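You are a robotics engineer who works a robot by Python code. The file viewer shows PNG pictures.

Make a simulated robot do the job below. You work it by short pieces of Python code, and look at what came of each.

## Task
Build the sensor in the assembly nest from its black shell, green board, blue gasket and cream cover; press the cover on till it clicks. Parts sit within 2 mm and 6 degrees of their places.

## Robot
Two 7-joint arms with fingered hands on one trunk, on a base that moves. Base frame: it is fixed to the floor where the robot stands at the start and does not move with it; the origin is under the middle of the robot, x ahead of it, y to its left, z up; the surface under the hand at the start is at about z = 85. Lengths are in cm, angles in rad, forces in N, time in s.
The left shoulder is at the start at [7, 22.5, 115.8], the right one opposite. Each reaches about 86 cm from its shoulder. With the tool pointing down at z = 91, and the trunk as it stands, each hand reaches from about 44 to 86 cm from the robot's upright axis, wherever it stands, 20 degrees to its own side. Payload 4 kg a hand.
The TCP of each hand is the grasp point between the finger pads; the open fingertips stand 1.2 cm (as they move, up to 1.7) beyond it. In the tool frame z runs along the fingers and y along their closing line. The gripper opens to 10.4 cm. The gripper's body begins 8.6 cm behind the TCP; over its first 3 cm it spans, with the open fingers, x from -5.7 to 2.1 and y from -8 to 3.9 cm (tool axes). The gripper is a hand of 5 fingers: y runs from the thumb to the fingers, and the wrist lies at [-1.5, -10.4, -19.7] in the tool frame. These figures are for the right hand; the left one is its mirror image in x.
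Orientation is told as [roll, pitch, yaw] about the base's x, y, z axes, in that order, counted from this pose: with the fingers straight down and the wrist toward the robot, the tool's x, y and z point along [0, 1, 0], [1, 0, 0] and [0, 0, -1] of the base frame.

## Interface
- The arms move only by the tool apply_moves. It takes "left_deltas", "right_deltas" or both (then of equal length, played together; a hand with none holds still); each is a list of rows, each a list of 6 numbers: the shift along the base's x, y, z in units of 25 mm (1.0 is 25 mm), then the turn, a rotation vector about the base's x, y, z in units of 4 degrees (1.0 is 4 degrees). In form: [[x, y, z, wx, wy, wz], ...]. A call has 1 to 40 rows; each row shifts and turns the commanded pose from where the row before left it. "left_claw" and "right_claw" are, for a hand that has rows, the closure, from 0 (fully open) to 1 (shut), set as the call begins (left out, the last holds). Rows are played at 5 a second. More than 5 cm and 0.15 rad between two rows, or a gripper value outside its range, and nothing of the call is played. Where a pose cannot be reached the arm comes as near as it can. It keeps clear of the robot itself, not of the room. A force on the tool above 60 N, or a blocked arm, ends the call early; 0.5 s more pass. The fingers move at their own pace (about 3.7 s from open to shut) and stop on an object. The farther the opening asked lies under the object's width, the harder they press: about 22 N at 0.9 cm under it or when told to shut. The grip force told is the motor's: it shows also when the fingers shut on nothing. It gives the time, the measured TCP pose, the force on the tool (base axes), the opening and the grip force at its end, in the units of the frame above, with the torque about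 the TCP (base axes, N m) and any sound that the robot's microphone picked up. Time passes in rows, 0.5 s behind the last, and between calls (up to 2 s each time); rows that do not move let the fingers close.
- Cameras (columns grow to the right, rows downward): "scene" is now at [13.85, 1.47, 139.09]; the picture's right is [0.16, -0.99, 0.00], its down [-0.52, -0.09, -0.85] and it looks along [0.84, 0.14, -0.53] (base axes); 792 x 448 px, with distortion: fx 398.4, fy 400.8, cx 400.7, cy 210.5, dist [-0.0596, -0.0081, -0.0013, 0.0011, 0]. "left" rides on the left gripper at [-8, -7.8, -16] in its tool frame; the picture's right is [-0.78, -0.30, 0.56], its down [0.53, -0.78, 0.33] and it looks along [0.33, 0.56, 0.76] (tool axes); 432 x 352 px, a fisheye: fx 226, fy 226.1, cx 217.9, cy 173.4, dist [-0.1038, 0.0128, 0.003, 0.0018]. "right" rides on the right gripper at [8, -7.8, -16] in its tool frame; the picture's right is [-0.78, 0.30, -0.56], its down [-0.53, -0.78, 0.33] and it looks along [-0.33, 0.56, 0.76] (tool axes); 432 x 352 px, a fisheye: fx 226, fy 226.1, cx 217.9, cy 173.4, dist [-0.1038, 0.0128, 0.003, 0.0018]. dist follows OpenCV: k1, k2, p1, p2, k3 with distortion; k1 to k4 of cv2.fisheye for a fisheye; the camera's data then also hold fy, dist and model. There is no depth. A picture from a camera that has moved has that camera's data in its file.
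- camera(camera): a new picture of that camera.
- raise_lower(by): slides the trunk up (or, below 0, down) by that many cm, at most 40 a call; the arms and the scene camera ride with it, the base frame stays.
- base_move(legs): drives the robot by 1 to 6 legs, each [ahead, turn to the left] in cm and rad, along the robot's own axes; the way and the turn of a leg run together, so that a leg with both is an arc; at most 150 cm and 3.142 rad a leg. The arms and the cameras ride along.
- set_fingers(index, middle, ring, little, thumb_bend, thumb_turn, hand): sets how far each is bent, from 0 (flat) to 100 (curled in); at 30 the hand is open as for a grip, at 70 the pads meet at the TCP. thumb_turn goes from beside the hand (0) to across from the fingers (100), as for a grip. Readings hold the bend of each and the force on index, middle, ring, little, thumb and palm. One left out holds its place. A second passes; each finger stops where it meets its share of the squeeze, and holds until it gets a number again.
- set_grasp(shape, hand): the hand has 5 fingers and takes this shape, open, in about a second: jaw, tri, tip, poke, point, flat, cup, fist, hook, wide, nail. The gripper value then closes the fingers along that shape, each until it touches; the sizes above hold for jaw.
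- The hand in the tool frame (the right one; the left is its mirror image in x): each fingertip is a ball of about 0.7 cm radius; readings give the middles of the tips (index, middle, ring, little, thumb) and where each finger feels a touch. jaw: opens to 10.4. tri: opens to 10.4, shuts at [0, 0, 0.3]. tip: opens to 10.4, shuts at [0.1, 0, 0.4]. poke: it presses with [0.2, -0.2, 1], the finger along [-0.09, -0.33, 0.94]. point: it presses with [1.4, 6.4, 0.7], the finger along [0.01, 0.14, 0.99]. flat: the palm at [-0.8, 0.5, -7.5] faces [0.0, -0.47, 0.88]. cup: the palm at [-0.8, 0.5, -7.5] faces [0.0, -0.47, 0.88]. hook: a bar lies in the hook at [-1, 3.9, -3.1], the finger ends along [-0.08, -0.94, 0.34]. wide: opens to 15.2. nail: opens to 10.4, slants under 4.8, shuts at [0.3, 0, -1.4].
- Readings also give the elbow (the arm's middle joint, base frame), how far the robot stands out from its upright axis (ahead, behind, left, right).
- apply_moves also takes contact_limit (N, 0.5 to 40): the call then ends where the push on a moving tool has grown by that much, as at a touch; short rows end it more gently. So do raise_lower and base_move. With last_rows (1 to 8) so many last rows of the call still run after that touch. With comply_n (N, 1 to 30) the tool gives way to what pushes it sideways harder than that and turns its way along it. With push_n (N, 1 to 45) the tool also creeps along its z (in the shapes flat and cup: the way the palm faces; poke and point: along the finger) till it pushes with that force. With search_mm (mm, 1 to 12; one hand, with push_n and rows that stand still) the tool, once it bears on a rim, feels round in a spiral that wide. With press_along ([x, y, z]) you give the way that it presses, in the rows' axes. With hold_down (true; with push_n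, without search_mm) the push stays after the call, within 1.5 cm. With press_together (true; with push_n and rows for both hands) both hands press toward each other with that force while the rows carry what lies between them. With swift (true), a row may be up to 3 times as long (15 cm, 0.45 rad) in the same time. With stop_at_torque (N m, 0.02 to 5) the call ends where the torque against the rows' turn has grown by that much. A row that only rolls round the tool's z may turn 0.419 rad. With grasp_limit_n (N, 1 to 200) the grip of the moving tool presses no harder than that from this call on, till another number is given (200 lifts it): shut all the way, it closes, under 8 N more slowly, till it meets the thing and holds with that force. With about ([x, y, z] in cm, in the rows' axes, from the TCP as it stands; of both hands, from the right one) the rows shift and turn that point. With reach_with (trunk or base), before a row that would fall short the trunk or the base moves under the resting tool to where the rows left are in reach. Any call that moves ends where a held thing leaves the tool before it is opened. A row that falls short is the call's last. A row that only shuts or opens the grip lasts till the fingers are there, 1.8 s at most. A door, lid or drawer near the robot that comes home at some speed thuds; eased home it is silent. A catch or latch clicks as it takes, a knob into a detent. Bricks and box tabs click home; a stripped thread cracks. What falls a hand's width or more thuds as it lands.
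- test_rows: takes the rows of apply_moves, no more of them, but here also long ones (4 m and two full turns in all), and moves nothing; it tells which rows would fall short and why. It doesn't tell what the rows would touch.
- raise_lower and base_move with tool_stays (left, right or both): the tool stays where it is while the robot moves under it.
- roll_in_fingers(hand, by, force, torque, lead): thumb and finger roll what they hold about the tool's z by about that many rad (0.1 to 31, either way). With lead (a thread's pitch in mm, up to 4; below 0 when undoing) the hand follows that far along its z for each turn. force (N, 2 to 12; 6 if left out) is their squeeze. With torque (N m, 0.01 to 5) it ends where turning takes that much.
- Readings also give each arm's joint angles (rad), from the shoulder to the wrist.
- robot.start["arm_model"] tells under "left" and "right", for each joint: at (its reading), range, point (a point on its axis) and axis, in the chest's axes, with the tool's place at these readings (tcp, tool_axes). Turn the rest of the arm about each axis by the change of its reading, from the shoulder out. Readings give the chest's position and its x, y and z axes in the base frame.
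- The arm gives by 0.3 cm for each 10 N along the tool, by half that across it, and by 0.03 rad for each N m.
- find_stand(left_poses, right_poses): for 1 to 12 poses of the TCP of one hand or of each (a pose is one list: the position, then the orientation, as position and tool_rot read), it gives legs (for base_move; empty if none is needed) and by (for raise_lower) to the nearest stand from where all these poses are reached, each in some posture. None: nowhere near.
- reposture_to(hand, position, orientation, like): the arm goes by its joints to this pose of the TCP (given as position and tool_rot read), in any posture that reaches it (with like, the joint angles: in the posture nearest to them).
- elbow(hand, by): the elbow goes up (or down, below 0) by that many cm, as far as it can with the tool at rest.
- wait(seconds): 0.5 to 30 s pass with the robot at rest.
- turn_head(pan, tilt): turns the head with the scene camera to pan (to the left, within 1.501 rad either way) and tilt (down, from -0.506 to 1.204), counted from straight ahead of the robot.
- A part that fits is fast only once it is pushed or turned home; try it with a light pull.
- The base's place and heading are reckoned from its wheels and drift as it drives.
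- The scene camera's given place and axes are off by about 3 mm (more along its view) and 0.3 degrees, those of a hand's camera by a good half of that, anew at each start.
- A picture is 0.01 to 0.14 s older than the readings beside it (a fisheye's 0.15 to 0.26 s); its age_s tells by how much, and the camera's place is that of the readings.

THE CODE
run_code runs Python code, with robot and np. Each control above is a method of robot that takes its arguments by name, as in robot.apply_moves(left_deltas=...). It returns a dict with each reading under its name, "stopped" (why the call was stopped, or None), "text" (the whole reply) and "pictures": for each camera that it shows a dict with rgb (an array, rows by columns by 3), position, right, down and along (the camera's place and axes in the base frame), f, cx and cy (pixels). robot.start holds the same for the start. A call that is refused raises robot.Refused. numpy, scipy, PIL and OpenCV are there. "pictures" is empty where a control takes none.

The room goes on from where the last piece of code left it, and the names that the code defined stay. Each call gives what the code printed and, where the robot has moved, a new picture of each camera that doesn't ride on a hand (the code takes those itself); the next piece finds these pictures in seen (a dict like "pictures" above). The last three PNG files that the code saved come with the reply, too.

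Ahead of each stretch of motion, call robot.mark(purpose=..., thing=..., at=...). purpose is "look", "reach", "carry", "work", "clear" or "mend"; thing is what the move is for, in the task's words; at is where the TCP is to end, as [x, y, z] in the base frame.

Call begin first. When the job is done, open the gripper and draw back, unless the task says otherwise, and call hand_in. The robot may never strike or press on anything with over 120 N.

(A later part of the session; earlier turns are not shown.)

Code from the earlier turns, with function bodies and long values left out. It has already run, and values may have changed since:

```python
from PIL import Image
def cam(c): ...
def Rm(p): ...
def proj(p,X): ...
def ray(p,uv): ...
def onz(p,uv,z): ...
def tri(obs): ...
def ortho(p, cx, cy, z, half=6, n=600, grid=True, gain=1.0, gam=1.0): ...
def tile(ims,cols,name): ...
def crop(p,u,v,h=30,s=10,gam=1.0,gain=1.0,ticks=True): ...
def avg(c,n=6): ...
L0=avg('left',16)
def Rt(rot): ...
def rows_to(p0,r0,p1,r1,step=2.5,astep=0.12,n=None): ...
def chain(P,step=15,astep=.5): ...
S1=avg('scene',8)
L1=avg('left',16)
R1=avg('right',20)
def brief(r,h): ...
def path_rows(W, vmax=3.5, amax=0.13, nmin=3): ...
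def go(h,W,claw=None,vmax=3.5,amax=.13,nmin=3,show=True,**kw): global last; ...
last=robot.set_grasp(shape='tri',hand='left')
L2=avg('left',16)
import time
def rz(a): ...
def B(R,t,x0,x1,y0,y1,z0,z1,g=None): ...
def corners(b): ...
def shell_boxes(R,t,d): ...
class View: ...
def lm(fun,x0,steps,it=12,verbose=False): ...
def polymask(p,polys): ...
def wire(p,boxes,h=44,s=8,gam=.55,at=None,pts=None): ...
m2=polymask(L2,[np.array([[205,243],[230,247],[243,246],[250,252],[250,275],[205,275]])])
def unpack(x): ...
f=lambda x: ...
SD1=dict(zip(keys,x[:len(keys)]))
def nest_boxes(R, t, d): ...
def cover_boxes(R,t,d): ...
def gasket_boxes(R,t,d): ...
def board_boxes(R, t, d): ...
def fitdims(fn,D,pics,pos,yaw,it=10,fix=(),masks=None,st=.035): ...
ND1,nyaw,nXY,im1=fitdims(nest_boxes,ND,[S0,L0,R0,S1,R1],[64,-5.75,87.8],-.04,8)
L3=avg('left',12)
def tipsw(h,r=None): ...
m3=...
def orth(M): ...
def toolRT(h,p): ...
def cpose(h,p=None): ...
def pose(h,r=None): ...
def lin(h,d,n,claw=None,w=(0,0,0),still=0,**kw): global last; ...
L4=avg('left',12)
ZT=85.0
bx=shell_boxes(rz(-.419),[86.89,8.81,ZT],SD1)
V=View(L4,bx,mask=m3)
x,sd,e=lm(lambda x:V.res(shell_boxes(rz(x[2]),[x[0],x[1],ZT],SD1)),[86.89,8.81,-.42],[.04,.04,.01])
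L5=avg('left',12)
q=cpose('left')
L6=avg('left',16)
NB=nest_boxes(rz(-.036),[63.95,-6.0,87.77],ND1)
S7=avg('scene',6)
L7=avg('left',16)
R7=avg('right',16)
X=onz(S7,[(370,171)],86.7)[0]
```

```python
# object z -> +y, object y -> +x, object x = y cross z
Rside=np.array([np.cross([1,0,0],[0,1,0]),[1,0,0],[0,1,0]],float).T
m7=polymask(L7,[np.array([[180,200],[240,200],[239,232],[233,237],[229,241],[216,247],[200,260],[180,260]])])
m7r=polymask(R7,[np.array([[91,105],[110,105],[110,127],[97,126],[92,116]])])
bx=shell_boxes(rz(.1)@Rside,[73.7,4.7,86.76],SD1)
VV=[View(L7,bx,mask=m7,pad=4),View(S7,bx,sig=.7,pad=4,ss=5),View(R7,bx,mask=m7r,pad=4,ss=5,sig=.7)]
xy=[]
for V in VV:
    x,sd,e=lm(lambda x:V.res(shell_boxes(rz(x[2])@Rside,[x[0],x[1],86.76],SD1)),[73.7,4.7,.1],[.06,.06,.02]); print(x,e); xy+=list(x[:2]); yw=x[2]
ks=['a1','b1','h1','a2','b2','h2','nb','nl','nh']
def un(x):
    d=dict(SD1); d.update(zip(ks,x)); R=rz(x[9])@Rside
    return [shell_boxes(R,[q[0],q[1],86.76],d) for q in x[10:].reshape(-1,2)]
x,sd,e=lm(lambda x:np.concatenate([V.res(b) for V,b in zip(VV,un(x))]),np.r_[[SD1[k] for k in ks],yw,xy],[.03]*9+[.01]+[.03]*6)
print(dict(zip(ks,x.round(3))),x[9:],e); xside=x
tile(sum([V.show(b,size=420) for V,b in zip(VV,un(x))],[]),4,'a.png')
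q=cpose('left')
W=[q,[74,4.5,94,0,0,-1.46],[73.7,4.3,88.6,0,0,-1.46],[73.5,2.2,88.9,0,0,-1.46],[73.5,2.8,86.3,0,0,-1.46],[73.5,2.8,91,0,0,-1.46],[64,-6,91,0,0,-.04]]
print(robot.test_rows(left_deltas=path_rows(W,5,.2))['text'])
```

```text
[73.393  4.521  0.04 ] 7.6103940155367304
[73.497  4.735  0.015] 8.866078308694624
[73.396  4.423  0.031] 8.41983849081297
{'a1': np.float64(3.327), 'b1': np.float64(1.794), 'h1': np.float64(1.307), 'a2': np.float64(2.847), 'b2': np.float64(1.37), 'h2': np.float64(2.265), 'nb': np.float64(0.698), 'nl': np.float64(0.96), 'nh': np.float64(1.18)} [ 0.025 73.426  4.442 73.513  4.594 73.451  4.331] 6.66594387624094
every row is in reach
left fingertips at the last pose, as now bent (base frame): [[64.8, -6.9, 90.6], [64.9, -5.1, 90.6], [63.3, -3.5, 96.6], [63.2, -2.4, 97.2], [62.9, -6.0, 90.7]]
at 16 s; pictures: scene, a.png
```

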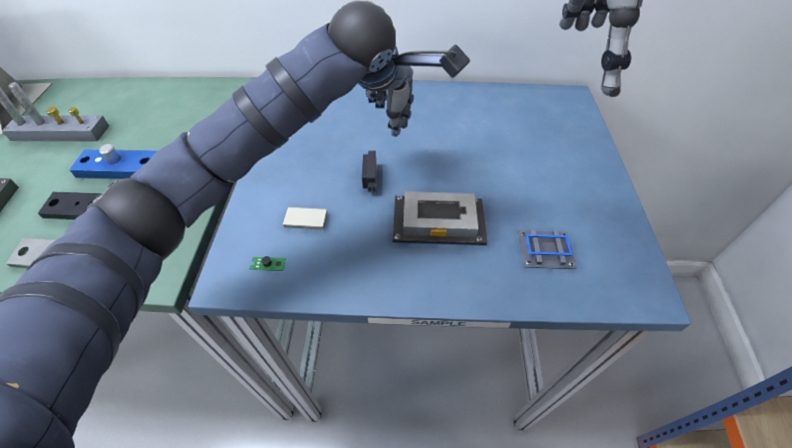

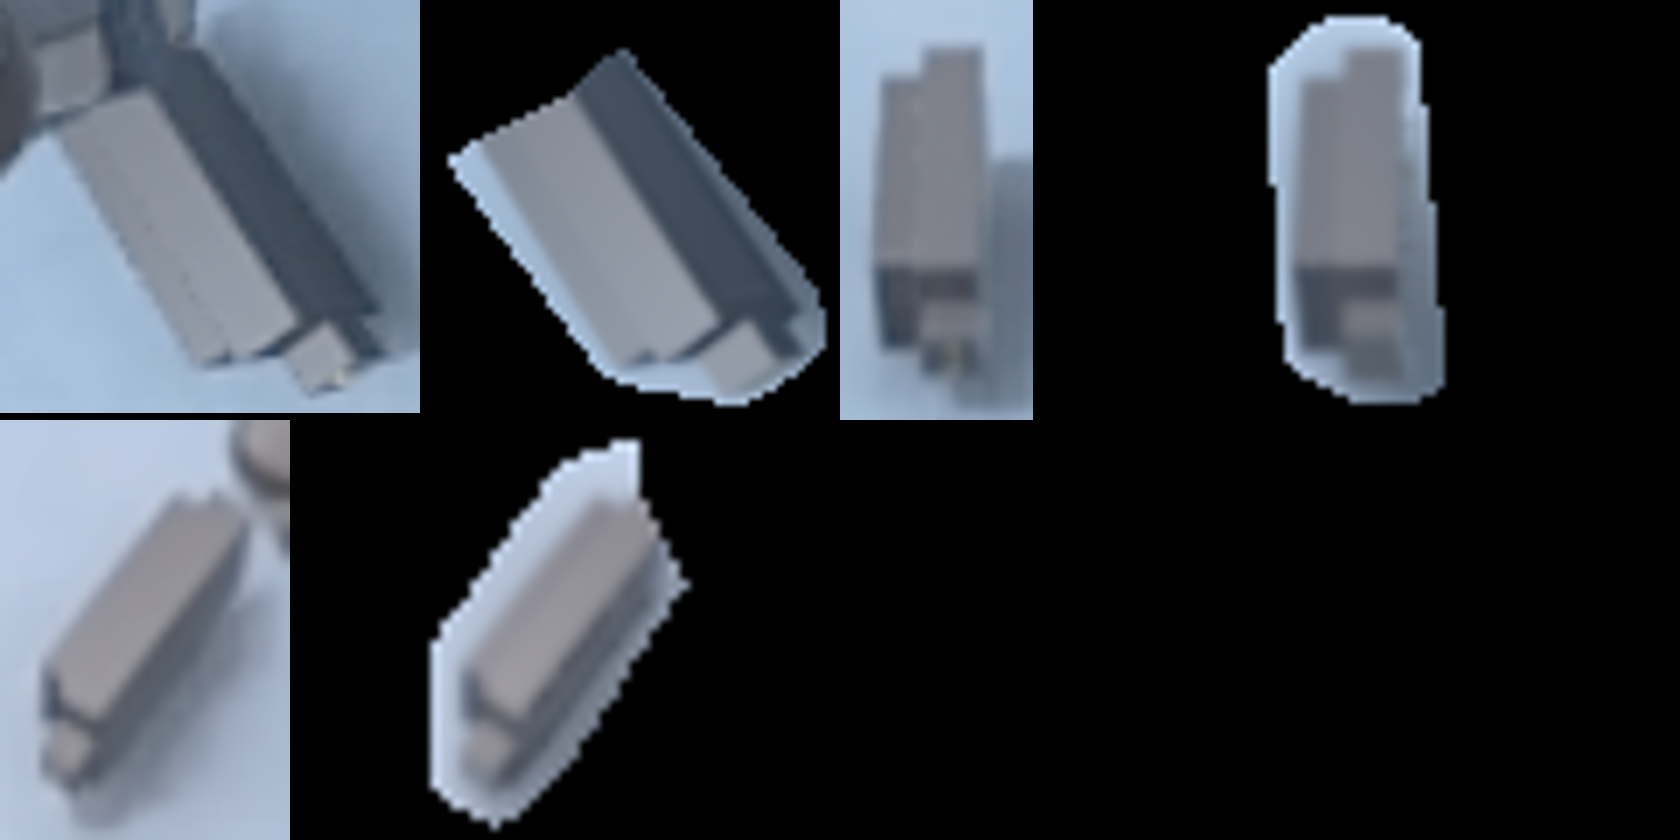

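```python
robot.mark(purpose='mend',thing='black shell',at=[73.3,0.9,89.1])
go('left',[[73.4,3.6,94,0,0,-1.35],[73.3,3.6,88.55,0,0,-1.546]],claw=.28,vmax=2.5,amax=.14)
L8=avg('left',16); L8['tips']=last['left_fingertips']; print(cpose('left',L8),tipsw('left'))
SD2=dict(SD1); SD2.update(a1=3.3,b1=1.77,h1=1.26,a2=2.81,b2=1.35,h2=2.18,nh=1.1)
bx=shell_boxes(rz(.025)@Rside,[73.43,4.47,86.77],SD2)
tile([Image.fromarray(L8['rgb']).resize((864,704),Image.BICUBIC),wire(L8,bx,58,6,pts=tipsw('left'))],2,'a.png')
```

```text
12 rows
t 18.7 stopped: None
  position [73.08, 3.61, 88.51]
  tool_rot [0.003, -0.005, -1.551]
  ft_force [0.3, -0.2, 0.2]
  torque [-0.01, -0.04, 0.04]
  gripper_width 7.65
  gripper_force 0.0
  finger forces [0.0, 0.0, 0.0, 0.0, 0.1, 0.1]
  fingertips [[-0.9, 4.41, 0.42], [0.87, 4.46, 0.41], [2.54, -0.62, -5.59], [3.67, -0.95, -6.11], [0.01, -4.65, 0.25]]
  joint angles [1.126, 0.241, -0.881, 1.026, 1.431, -1.41, -0.981]
  * left joints allow a turn about the tool's z of [0.524, -3.316]
[73.277  3.6   88.532 -0.001 -0.003 -1.55 ] [[72.47  -0.829 88.124]
 [74.24  -0.841 88.132]
 [75.809  4.288 94.117]
 [76.932  4.643 94.635]
 [73.188  8.249 88.27 ]]
at 19 s; pictures: scene, a.png
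```

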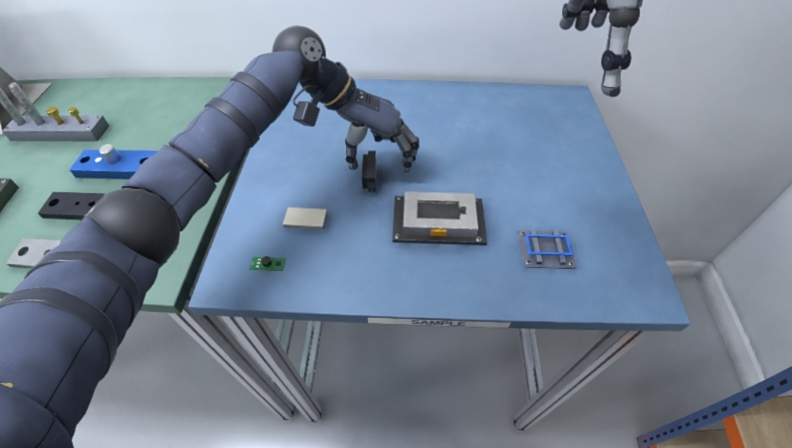

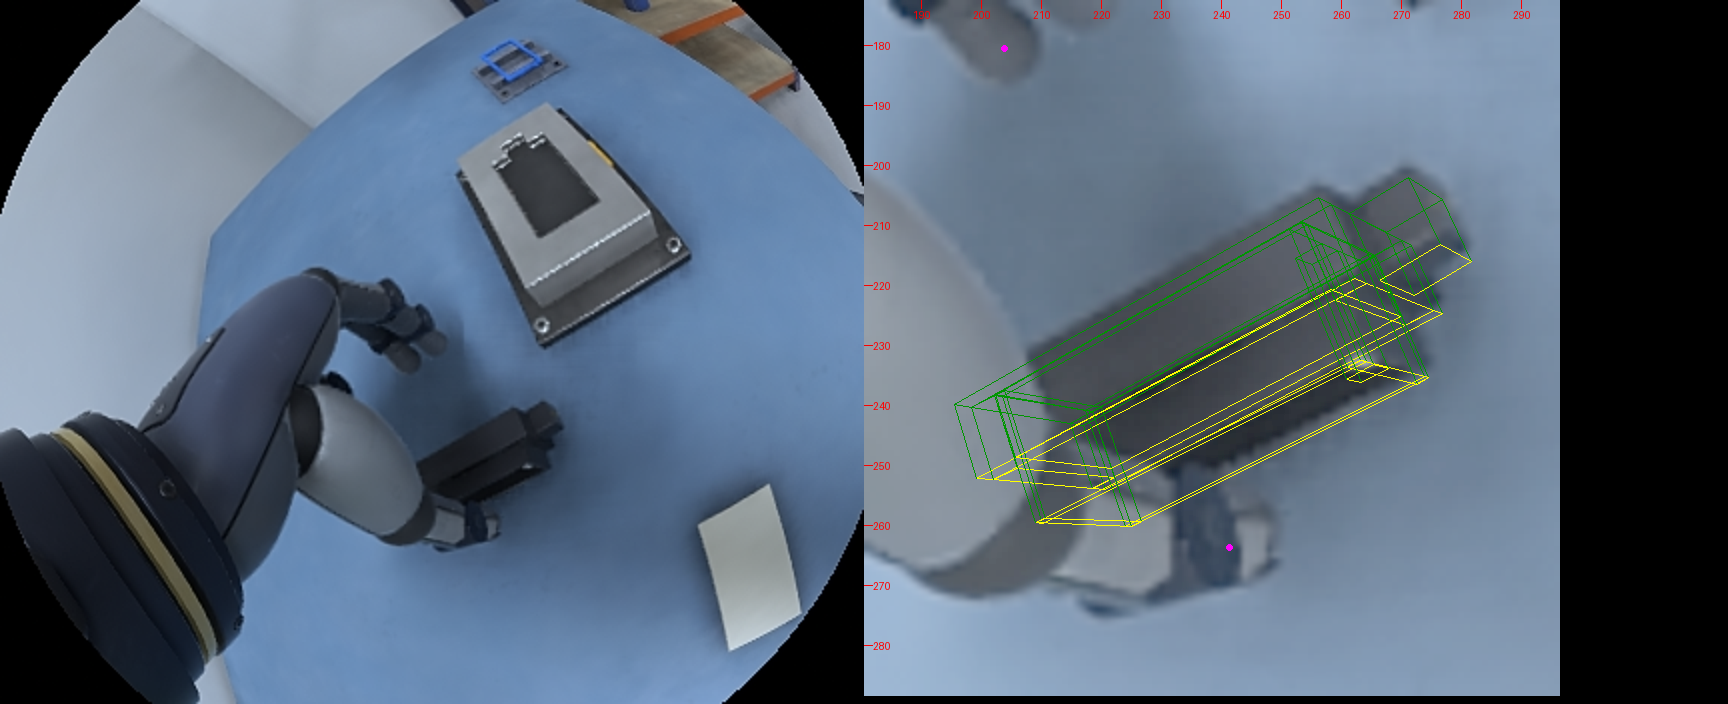

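```python
S8=avg('scene',6)
go('left',[[73.3,2.7,88.53,0,0,-1.55],[73.33,1.8,88.95,0,0,-1.55],[73.35,0.7,89.1,0,0,-1.55]],vmax=.5)
L9=avg('left',12); L9['tips']=last['left_fingertips']; S9=avg('scene',4); print(cpose('left',L9),tipsw('left'))
tile([Image.fromarray(L9['rgb']).resize((864,704),Image.BICUBIC),crop(S8,380,150,50,7,gam=.7)],2,'a.png')
```

```text
8 rows
t 20.7 stopped: None
  position [73.33, 0.61, 89.14]
  tool_rot [0.003, -0.005, -1.549]
  ft_force [-0.4, -0.4, -0.4]
  torque [0.01, 0.04, -0.03]
  gripper_width 7.66
  gripper_force 0.0
  finger forces [0.1, 0.0, 0.1, 0.0, 0.0, 0.0]
  fingertips [[-0.9, 4.41, 0.42], [0.87, 4.46, 0.41], [2.54, -0.62, -5.59], [3.67, -0.95, -6.11], [0.01, -4.65, 0.25]]
  joint angles [1.15, 0.175, -0.892, 0.984, 1.408, -1.398, -0.951]
  * left joints allow a turn about the tool's z of [0.524, -3.142]
[73.29   0.595 89.217 -0.001 -0.002 -1.547] [[72.493 -3.836 88.808]
 [74.264 -3.844 88.815]
 [75.822  1.286 94.802]
 [76.945  1.644 95.32 ]
 [73.191  5.243 88.957]]
at 21 s; pictures: scene, a.png
```

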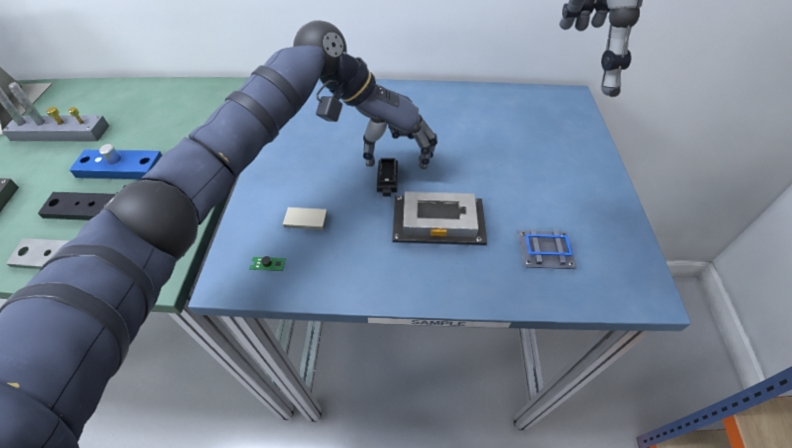

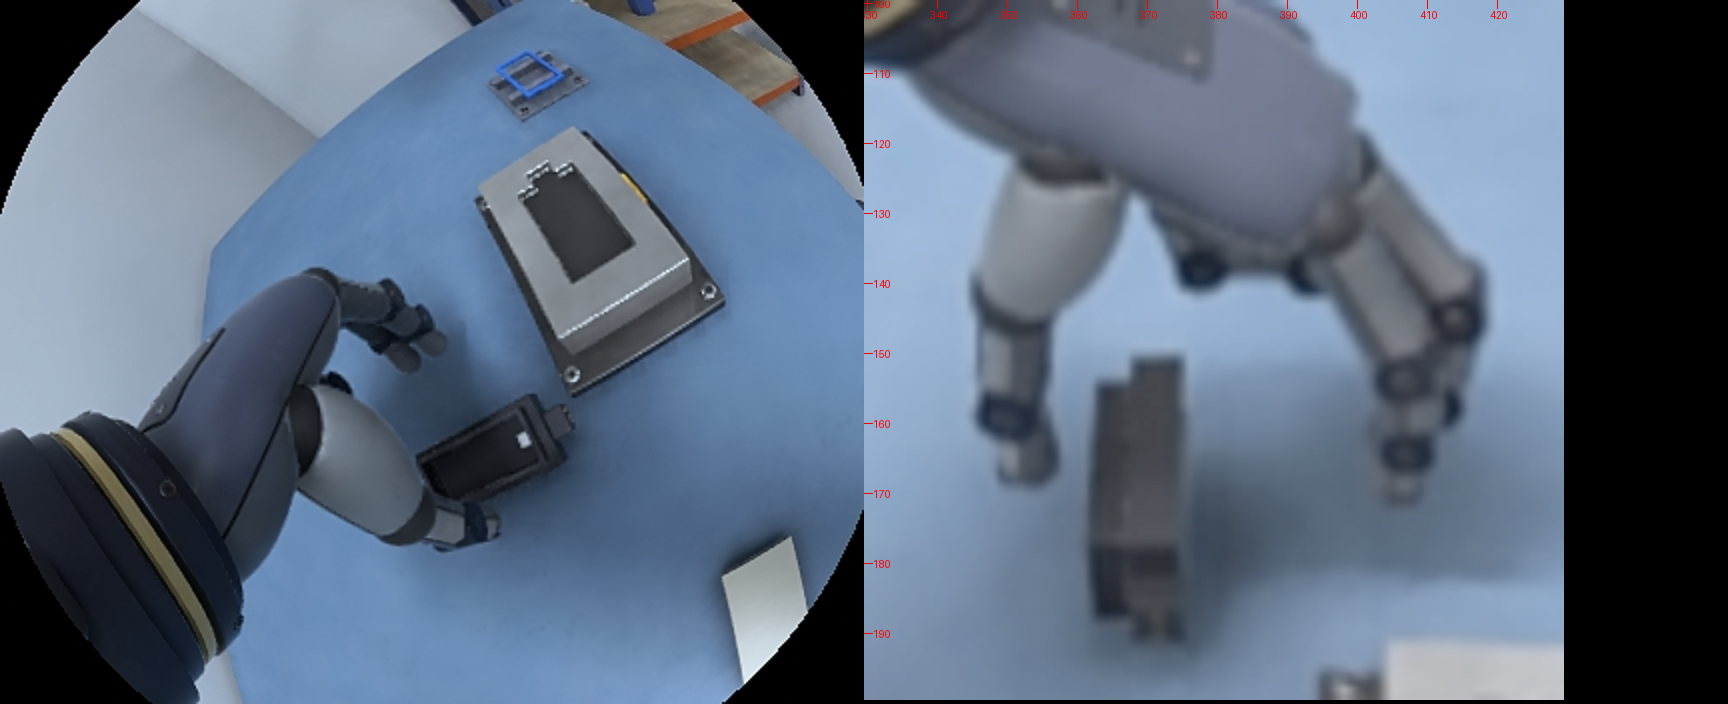

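```python
t0=time.time()
ND2,nyaw,nXY,im1=fitdims(nest_boxes,ND1,[L7,L8,L9,L0,S1,R1],[63.9,-6.0,87.77],-.036,6)
tile(im1,4,'a.png')
tile([crop(L9,*proj(L9,[63.9,-7,87.8]),36,11,gam=.8),crop(S9,*proj(S9,[63.9,-6,87.8]),36,11,gam=.8)],2,'b.png')
print(time.time()-t0)
```

```text
{'pa': 3.42, 'pb': 1.85, 'dp': 0.6, 'nb': 0.76, 'nl': 1.06, 'y0': -5.99, 'y1': 5.52, 'b': 3.62, 'H': 2.16, 'P0': -7.63, 'P1': 7.24, 'Pb': 4.59, 'Ph': 0.58, 'ot': 0.46, 'o0': -1.11, 'o1': 1.36, 'oz0': 0.33, 'oz1': 1.66, 'sm': 0.62} yaw -0.0328 [-0.03  -0.038 -0.031 -0.032 -0.037 -0.036] 
 [[63.85, -6.04], [63.73, -6.22], [63.63, -6.49], [64.06, -6.02], [63.92, -5.86], [63.78, -6.18]] 15.2
34.85579204559326
at 21 s; pictures: a.png, b.png
```

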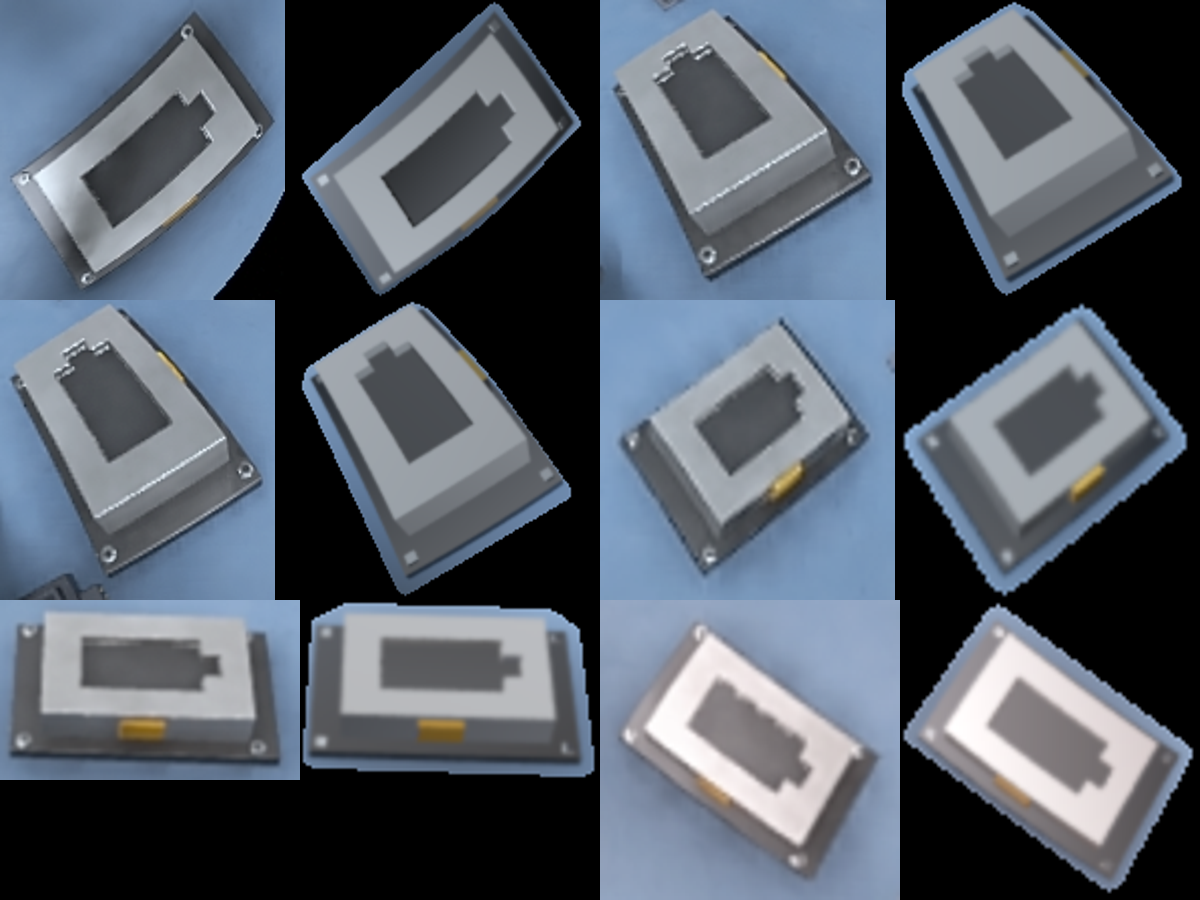

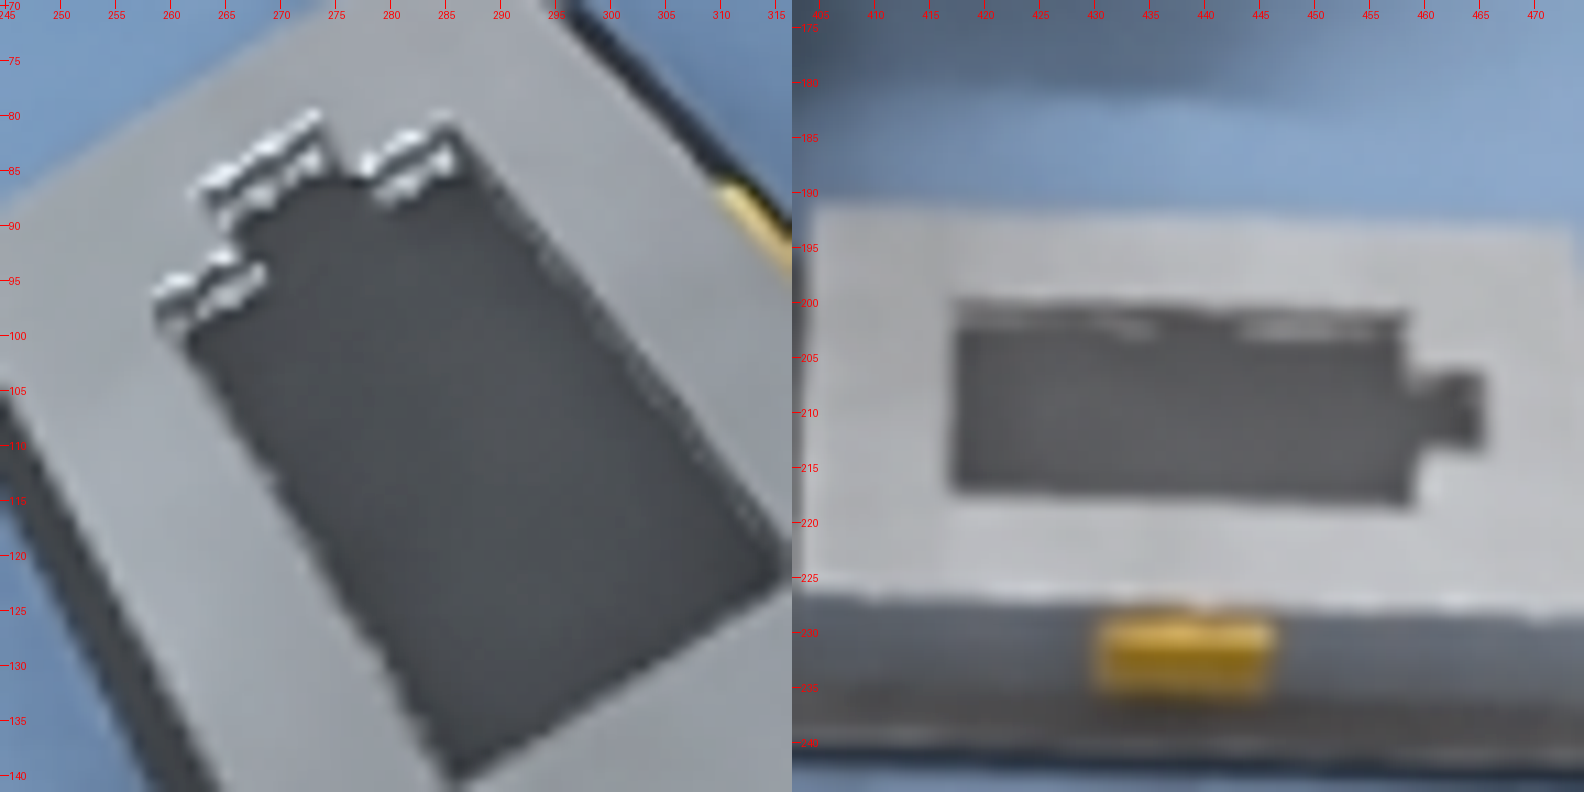

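```python
THUMB=np.array([[150,185],[180,198],[195,208],[205,220],[211,232],[214,243],[222,247],[235,247],[248,250],[253,262],[250,280],[150,290]])
m9=polymask(L9,[THUMB,np.array([[280,170],[300,170],[300,200],[284,200]])])
bx=shell_boxes(rz(-1.55),[73.4,2.6,ZT],SD2)
for p,m in ((L9,m9),(S9,None)):
    V=View(p,bx,mask=m,pad=4)
    x,sd,e=lm(lambda x:V.res(shell_boxes(rz(x[2]),[x[0],x[1],ZT],SD2)),[73.4,2.4,-1.55],[.06,.06,.02]); print(x,e)
    if p is L9: xs9=x; ims=V.show(shell_boxes(rz(x[2]),[x[0],x[1],ZT],SD2))
tile(ims,2,'a.png')
```

```text
[73.664  2.504 -1.617] 13.997110124847133
[73.488  2.545 -1.59 ] 8.915880519625732
at 21 s; pictures: a.png
```

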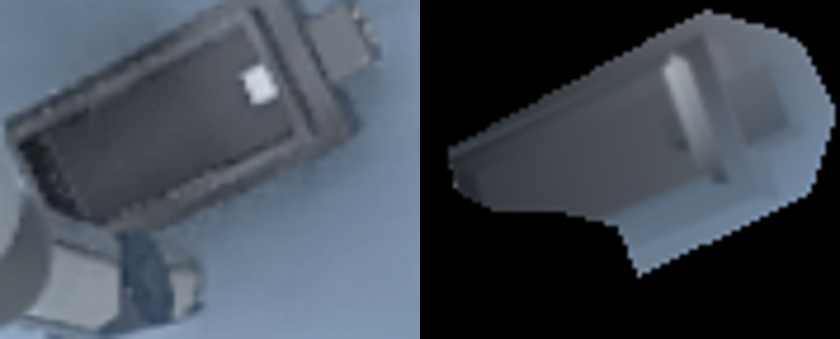

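```python
def fit3(p,fn,D,pos,yaw,mask=None,rng=.6,Rx=np.eye(3),pad=4):
    sig=.75 if p['model']=='radial' else .6
    f=lambda V,x:V.res(fn(rz(x[2])@Rx,[x[0],x[1],pos[2]],D))
    x=np.array([pos[0],pos[1],yaw],float)
    if rng>0:
        V=View(p,fn(rz(yaw)@Rx,pos,D),mask=mask,pad=9,ss=2,sig=sig)
        g=np.arange(-rng,rng+.01,.15); best=min(((np.sum(f(V,x+[a,b,0])**2),a,b) for a in g for b in g)); x=x+[best[1],best[2],0]
    V=View(p,fn(rz(x[2])@Rx,[x[0],x[1],pos[2]],D),mask=mask,pad=pad,sig=sig)
    x,sd,e=lm(lambda x:f(V,x),x,[.04,.04,.012])
    return x,e,V.show(fn(rz(x[2])@Rx,[x[0],x[1],pos[2]],D))
xs9,e,ims=fit3(L9,shell_boxes,SD2,[73.3,2.0,ZT],-1.59,m9); print(xs9,e)
SD3,yw,XY,im=fitdims(shell_boxes,SD2,[L9],[xs9[0],xs9[1],ZT],xs9[2],masks=[m9],fix=('h2',))
tile(ims+im+[crop(L9,*proj(L9,[xs9[0],xs9[1],86]),42,5,gam=.55)],3,'a.png')
```

```text
[73.247  1.784 -1.579] 9.9339922679598
{'a1': 3.33, 'b1': 1.76, 'h1': 1.37, 'a2': 2.83, 'b2': 1.42, 'h2': 2.18, 'w': 0.21, 'hf': 1.45, 'nb': 0.85, 'nl': 0.94, 'nh': 0.71, 'kb': 0.3, 'kl': 0.61, 'kh': 1.68} yaw -1.5363 [-1.579] 
 [[73.23, 1.79]] 7.9
at 21 s; pictures: a.png
```

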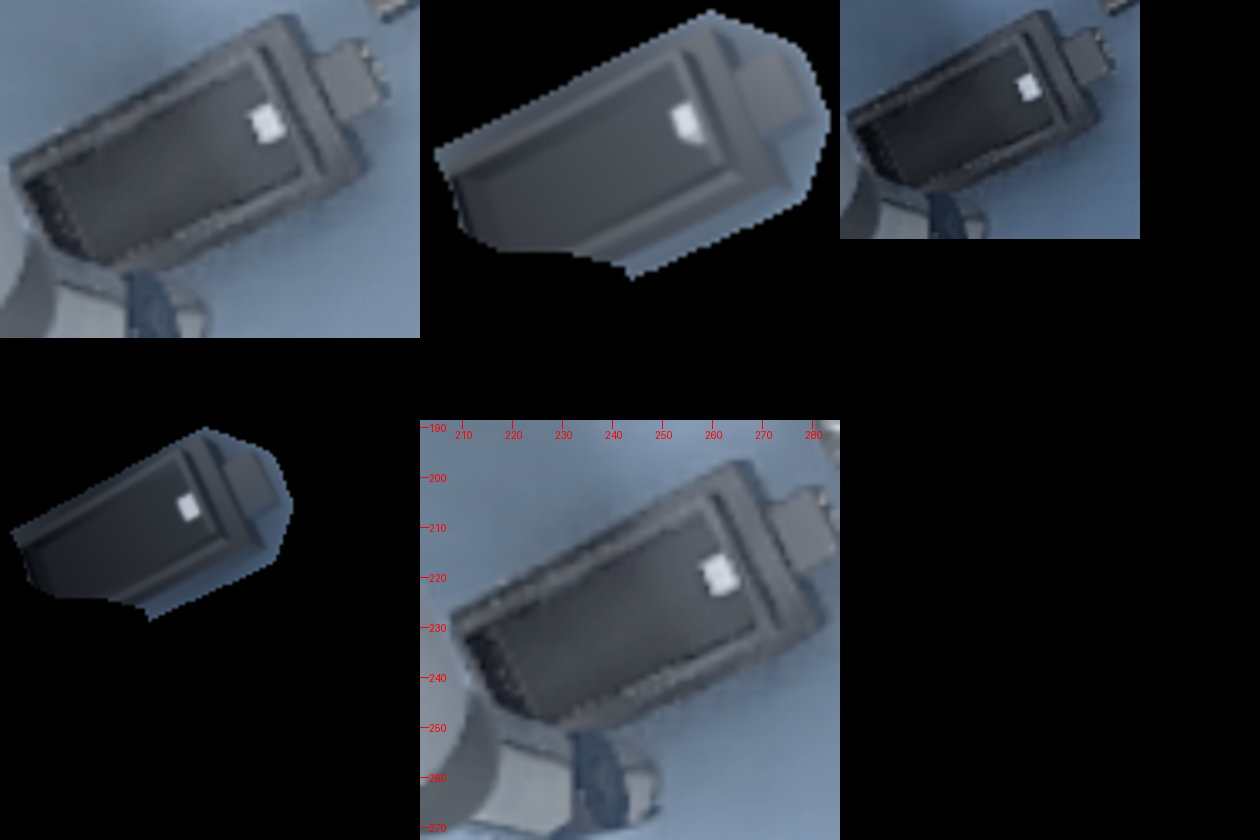

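```python
def shell_boxes(R,t,d):
    a1,b1,h1,a2,b2,h2,w,hf=[d[k] for k in 'a1 b1 h1 a2 b2 h2 w hf'.split()]
    return [B(R,t,-b1,-b2,-a1,a1,0,h1,'fl'),B(R,t,b2,b1,-a1,a1,0,h1,'fl'),B(R,t,-b2,b2,-a1,-a2,0,h1,'fl'),B(R,t,-b2,b2,a2,a1,0,h1,'fl'),
       B(R,t,-b2,-b2+w,-a2,a2,0,h2,'w1'),B(R,t,b2-w,b2,-a2,a2,0,h2,'w2'),B(R,t,-b2+.001,b2-.001,-a2-.001,-a2+w,0,h2,'w3'),B(R,t,-b2+.001,b2-.001,a2-w,a2+.001,0,h2,'w4'),
       B(R,t,-b2+.01,b2-.01,-a2+.01,a2-.01,0,hf,'floor'),B(R,t,-d['nb'],d['nb'],-a1-d['nl'],-a1,0,d['nh'],'nose'),
       B(R,t,-d['kb'],d['kb'],d['ky']-d['kl']/2,d['ky']+d['kl']/2,0,d['kh'],'key')]
def fitmulti(fn,D,obs,it=10,fix=(),st=.03):
    # obs: (pic,pos,yaw,mask,Rx)
    Vs=[View(p,fn(rz(y)@Rx,pos,D),ss=4 if p['model']!='radial' else 5,pad=4,sig=.7 if p['model']=='radial' else .45,mask=m) for p,pos,y,m,Rx in obs]
    ks=[k for k in D if k not in fix]; n=len(ks); P=[]
    for V,(p,pos,y,m,Rx) in zip(Vs,obs):
        P+=list(lm(lambda x:V.res(fn(rz(x[2])@Rx,[x[0],x[1],pos[2]],D)),[pos[0],pos[1],y],[.06,.06,.02],8)[0])
    def bi(x,i):
        d=dict(D); d.update(zip(ks,x[:n])); q=x[n+3*i:n+3*i+3]
        return fn(rz(q[2])@obs[i][4],[q[0],q[1],obs[i][1][2]],d)
    memo={}
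    def f(x):
        out=[]
        for i,V in enumerate(Vs):
            key=(i,)+tuple(x[:n])+tuple(x[n+3*i:n+3*i+3])
            if key not in memo: memo[key]=V.res(bi(x,i))
            out.append(memo[key])
        return np.concatenate(out)
    x,sd,e=lm(f,np.r_[[D[k] for k in ks],P],[st]*n+[st,st,.01]*len(Vs),it)
    d=dict(D); d.update(zip(ks,map(float,x[:n])))
    print({k:round(v,2) for k,v in d.items()},round(e,1)); print(x[n:].reshape(-1,3))
    return d,x[n:].reshape(-1,3),sum([V.show(bi(x,i),size=300) for i,V in enumerate(Vs)],[])
I3=np.eye(3)
SD2.update(ky=-2.3,kl=.5,kh=1.8,kb=.27,hf=1.2)
obs=[(L2,[86.88,8.77,ZT],-.419,m2,I3),(L3,[86.88,8.8,ZT],-.42,m3,I3),(L9,[73.24,1.79,ZT],-1.55,m9,I3),(S9,[73.45,2.15,ZT],-1.55,None,I3),(L1,[86.8,9.05,ZT],-.42,None,I3),(S1,[86.9,9.08,ZT],-.42,None,I3),
 (L7,[73.43,4.46,86.77],.025,m7,Rside),(S7,[73.5,4.62,86.77],.025,None,Rside)]
SD3,PP,im=fitmulti(shell_boxes,SD2,obs)
tile(im,6,'a.png')
```

```text
{'a1': 3.31, 'b1': 1.74, 'h1': 1.31, 'a2': 2.82, 'b2': 1.38, 'h2': 2.24, 'w': 0.23, 'hf': 1.18, 'nb': 0.69, 'nl': 0.96, 'nh': 1.05, 'kb': 0.3, 'kl': 0.42, 'kh': 2.0, 'ky': -2.29} 8.0
[[86.84   8.749 -0.415]
 [86.829  8.794 -0.411]
 [73.203  1.816 -1.561]
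 [73.451  2.561 -1.588]
 [86.802  9.015 -0.41 ]
 [86.958  9.06  -0.422]
 [73.407  4.444  0.024]
 [73.527  4.616  0.02 ]]
at 21 s; pictures: a.png
```

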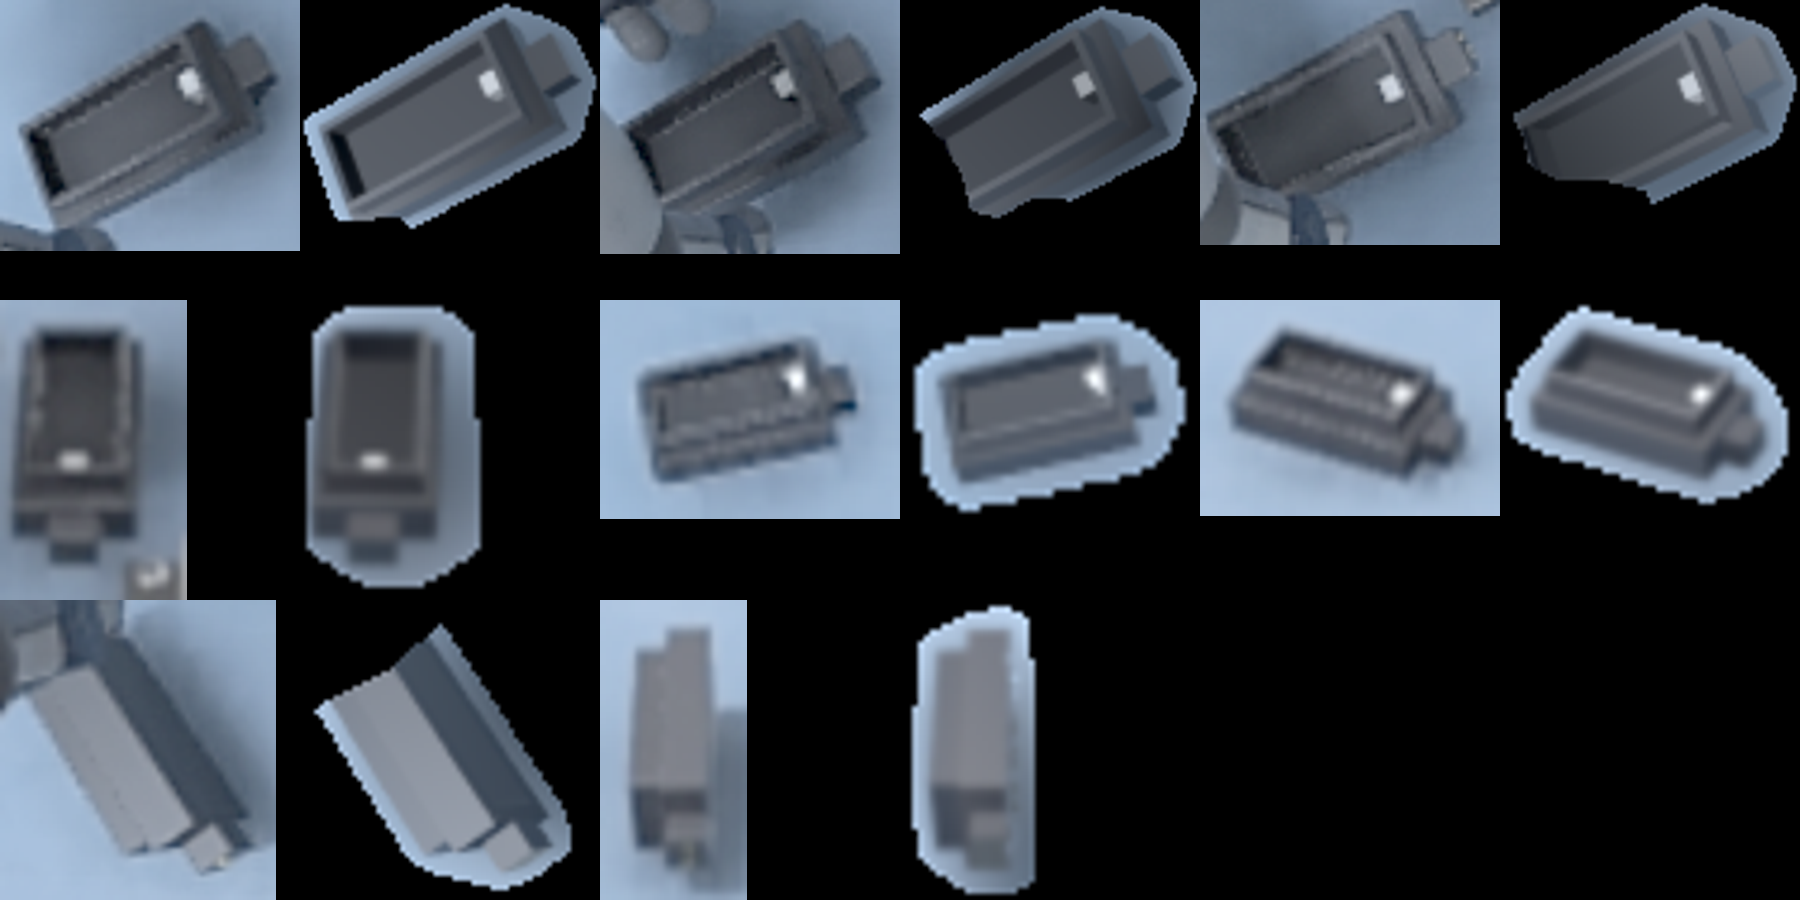

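```python
EST={}
def meas(h):
    a=np.r_[last[h+'_position'],last[h+'_tool_rot']].astype(float); b=cpose(h)
    return (a+b)/2
def upd(h,pred):
    m=meas(h)
    if pred is None or last['stopped'] or np.abs(m-pred)[:3].max()>.35: EST[h]=m
    else: EST[h]=np.r_[.55*pred[:3]+.45*m[:3],m[3:]]
    print('  meas',m,'est',EST[h])
def pose(h,r=None): return EST[h].copy()
def go(h,W,claw=None,vmax=3.5,amax=.13,nmin=3,**kw):
    global last
    rows=path_rows([pose(h)]+[list(w) for w in W],vmax,amax,nmin)
    a={h+'_deltas':rows}
    if claw is not None: a[h+'_claw']=float(claw)
    last=robot.apply_moves(**a,**kw); print(len(rows),'rows'); brief(last,h); upd(h,np.array(W[-1],float)); return last
def lin(h,d,n,claw=None,w=(0,0,0),still=0,**kw):
    global last
    a={h+'_deltas':[[float(v)/n/2.5 for v in d]+[float(v)/n/np.radians(4) for v in w]]*n+[[0]*6]*still}
    if claw is not None: a[h+'_claw']=float(claw)
    last=robot.apply_moves(**a,**kw); brief(last,h); upd(h,None if 'push_n' in kw else pose(h)+np.r_[d,w]); return last
def shot(h,n=14):
    p=avg(h,n); p['tips']=last[h+'_fingertips']; p['est']=pose(h); p['raw']=p['position'].copy()
    p['position']=p['position']+(p['est'][:3]-cpose(h,p)[:3]); return p
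EST['left']=np.array([73.32,.66,89.14,0,-.003,-1.548])
robot.mark(purpose='mend',thing='black shell',at=[73.3,2.35,86.4])
go('left',[[73.3,2.35,88.6,0,0,-1.572],[73.3,2.35,86.4,0,0,-1.572]],claw=.48,vmax=1.2)
L10=shot('left'); S10=avg('scene',4)
m10=polymask(L10,[THUMB,np.array([[212,244],[232,238],[242,238],[250,250],[250,280],[212,280]]),np.array([[190,150],[230,150],[230,185],[222,190],[212,198],[200,198]])])
x10,e,ims=fit3(L10,shell_boxes,SD3,[73.3,2.1,ZT],-1.57,m10,rng=.45); print(x10,e)
bx=shell_boxes(rz(x10[2]),[x10[0],x10[1],ZT],SD3)
tile([wire(L10,bx,58,6,pts=tipsw('left')),wire(S10,bx,35,10,pts=tipsw('left'))],2,'a.png')
```

```text
6 rows
t 22.3 stopped: None
  position [73.24, 2.34, 86.45]
  tool_rot [0.003, 0.002, -1.569]
  ft_force [0.3, 0.3, -0.7]
  torque [-0.01, -0.02, -0.01]
  gripper_width 5.44
  gripper_force 0.1
  finger forces [0.0, 0.0, 0.0, 0.0, 0.0, 0.1]
  fingertips [[-0.78, 3.41, 0.37], [0.94, 3.39, 0.36], [2.54, -0.62, -5.59], [3.67, -0.95, -6.11], [-0.04, -3.44, 0.26]]
  joint angles [1.124, 0.206, -0.92, 0.965, 1.436, -1.375, -1.025]
  * left joints allow a turn about the tool's z of [0.524, -3.142]
  meas [73.262  2.384 86.442  0.002  0.004 -1.569] est [73.283  2.365 86.419  0.002  0.004 -1.569]
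[73.06   2.082 -1.581] 6.428119432567337
at 22 s; pictures: scene, a.png
```

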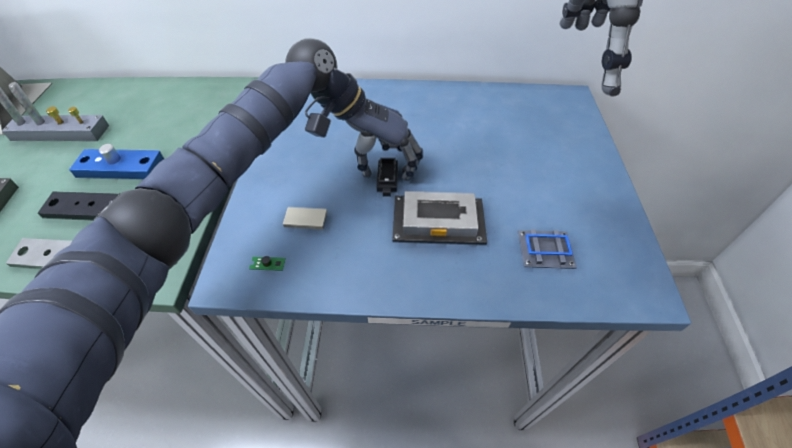

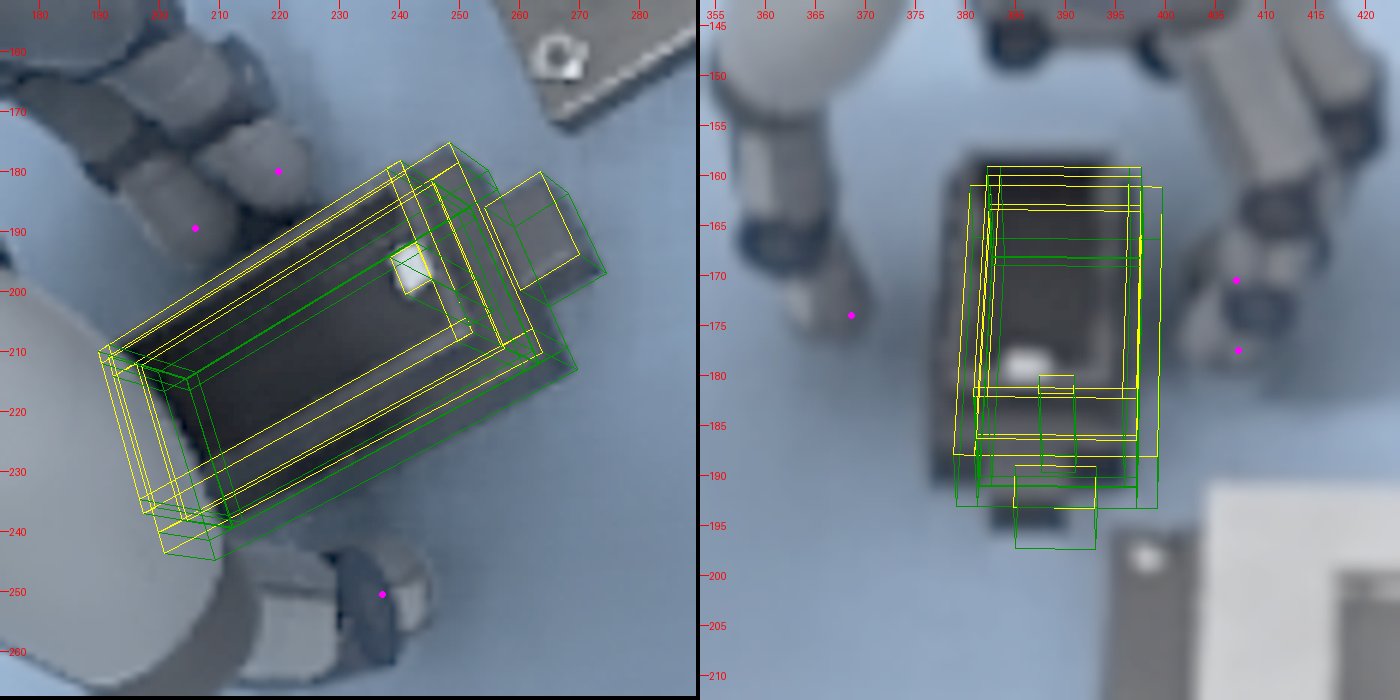

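```python
lin('left',[0,0,0],2,claw=1.0,grasp_limit_n=6)
L11=shot('left')
lin('left',[0,0,1.0],2)
L12=shot('left'); S12=avg('scene',4)
tile([crop(L11,230,212,58,6,gam=.55),crop(L12,230,212,58,6,gam=.55),crop(S12,388,170,35,10,gam=.6)],2,'a.png')
```

```text
t 24.2 stopped: None
  position [73.25, 2.35, 86.43]
  tool_rot [0.003, 0.004, -1.569]
  ft_force [-0.3, 0.1, 0.8]
  torque [-0.01, 0.03, -0.03]
  gripper_width 3.28
  gripper_force 6.0
  finger forces [3.0, 3.0, 0.0, 0.0, 5.8, 0.0]
  fingertips [[-0.78, 2.15, 0.45], [0.83, 2.27, 0.37], [2.43, -0.64, -6.22], [3.53, -0.8, -6.84], [0.02, -2.51, 0.34]]
  joint angles [1.124, 0.206, -0.92, 0.965, 1.436, -1.375, -1.025]
  * left_mean force [-0.12, 0.01, 0.26]
  * left_touch [[-0.74, 1.72, 0.37], [0.78, 1.65, 0.43], None, None, [0.0, -1.87, 0.32]]
  * right_mean force [-0.15, -0.05, 0.2]
  * left joints allow a turn about the tool's z of [0.524, -3.142]
  meas [73.272  2.391 86.427  0.002  0.005 -1.569] est [73.278  2.377 86.423  0.002  0.005 -1.569]
t 25.0 stopped: None
  position [73.38, 2.45, 87.46]
  tool_rot [0.005, 0.004, -1.569]
  ft_force [-0.5, 0.3, -1.0]
  torque [0.0, 0.0, -0.02]
  gripper_width 3.28
  gripper_force 6.2
  finger forces [2.8, 2.9, 0.0, 0.1, 5.9, 0.0]
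  fingertips [[-0.78, 2.15, 0.45], [0.83, 2.27, 0.37], [2.52, -0.52, -6.5], [3.63, -0.68, -7.09], [0.02, -2.51, 0.34]]
  joint angles [1.136, 0.206, -0.916, 0.972, 1.438, -1.388, -1.012]
  * left_touch [[-0.81, 1.7, 0.42], [0.78, 1.59, 0.4], None, None, [0.03, -1.89, 0.29]]
  * left joints allow a turn about the tool's z of [0.524, -3.142]
  meas [73.394  2.422 87.377  0.003  0.005 -1.569] est [73.33   2.397 87.402  0.003  0.005 -1.569]
at 25 s; pictures: scene, a.png
```

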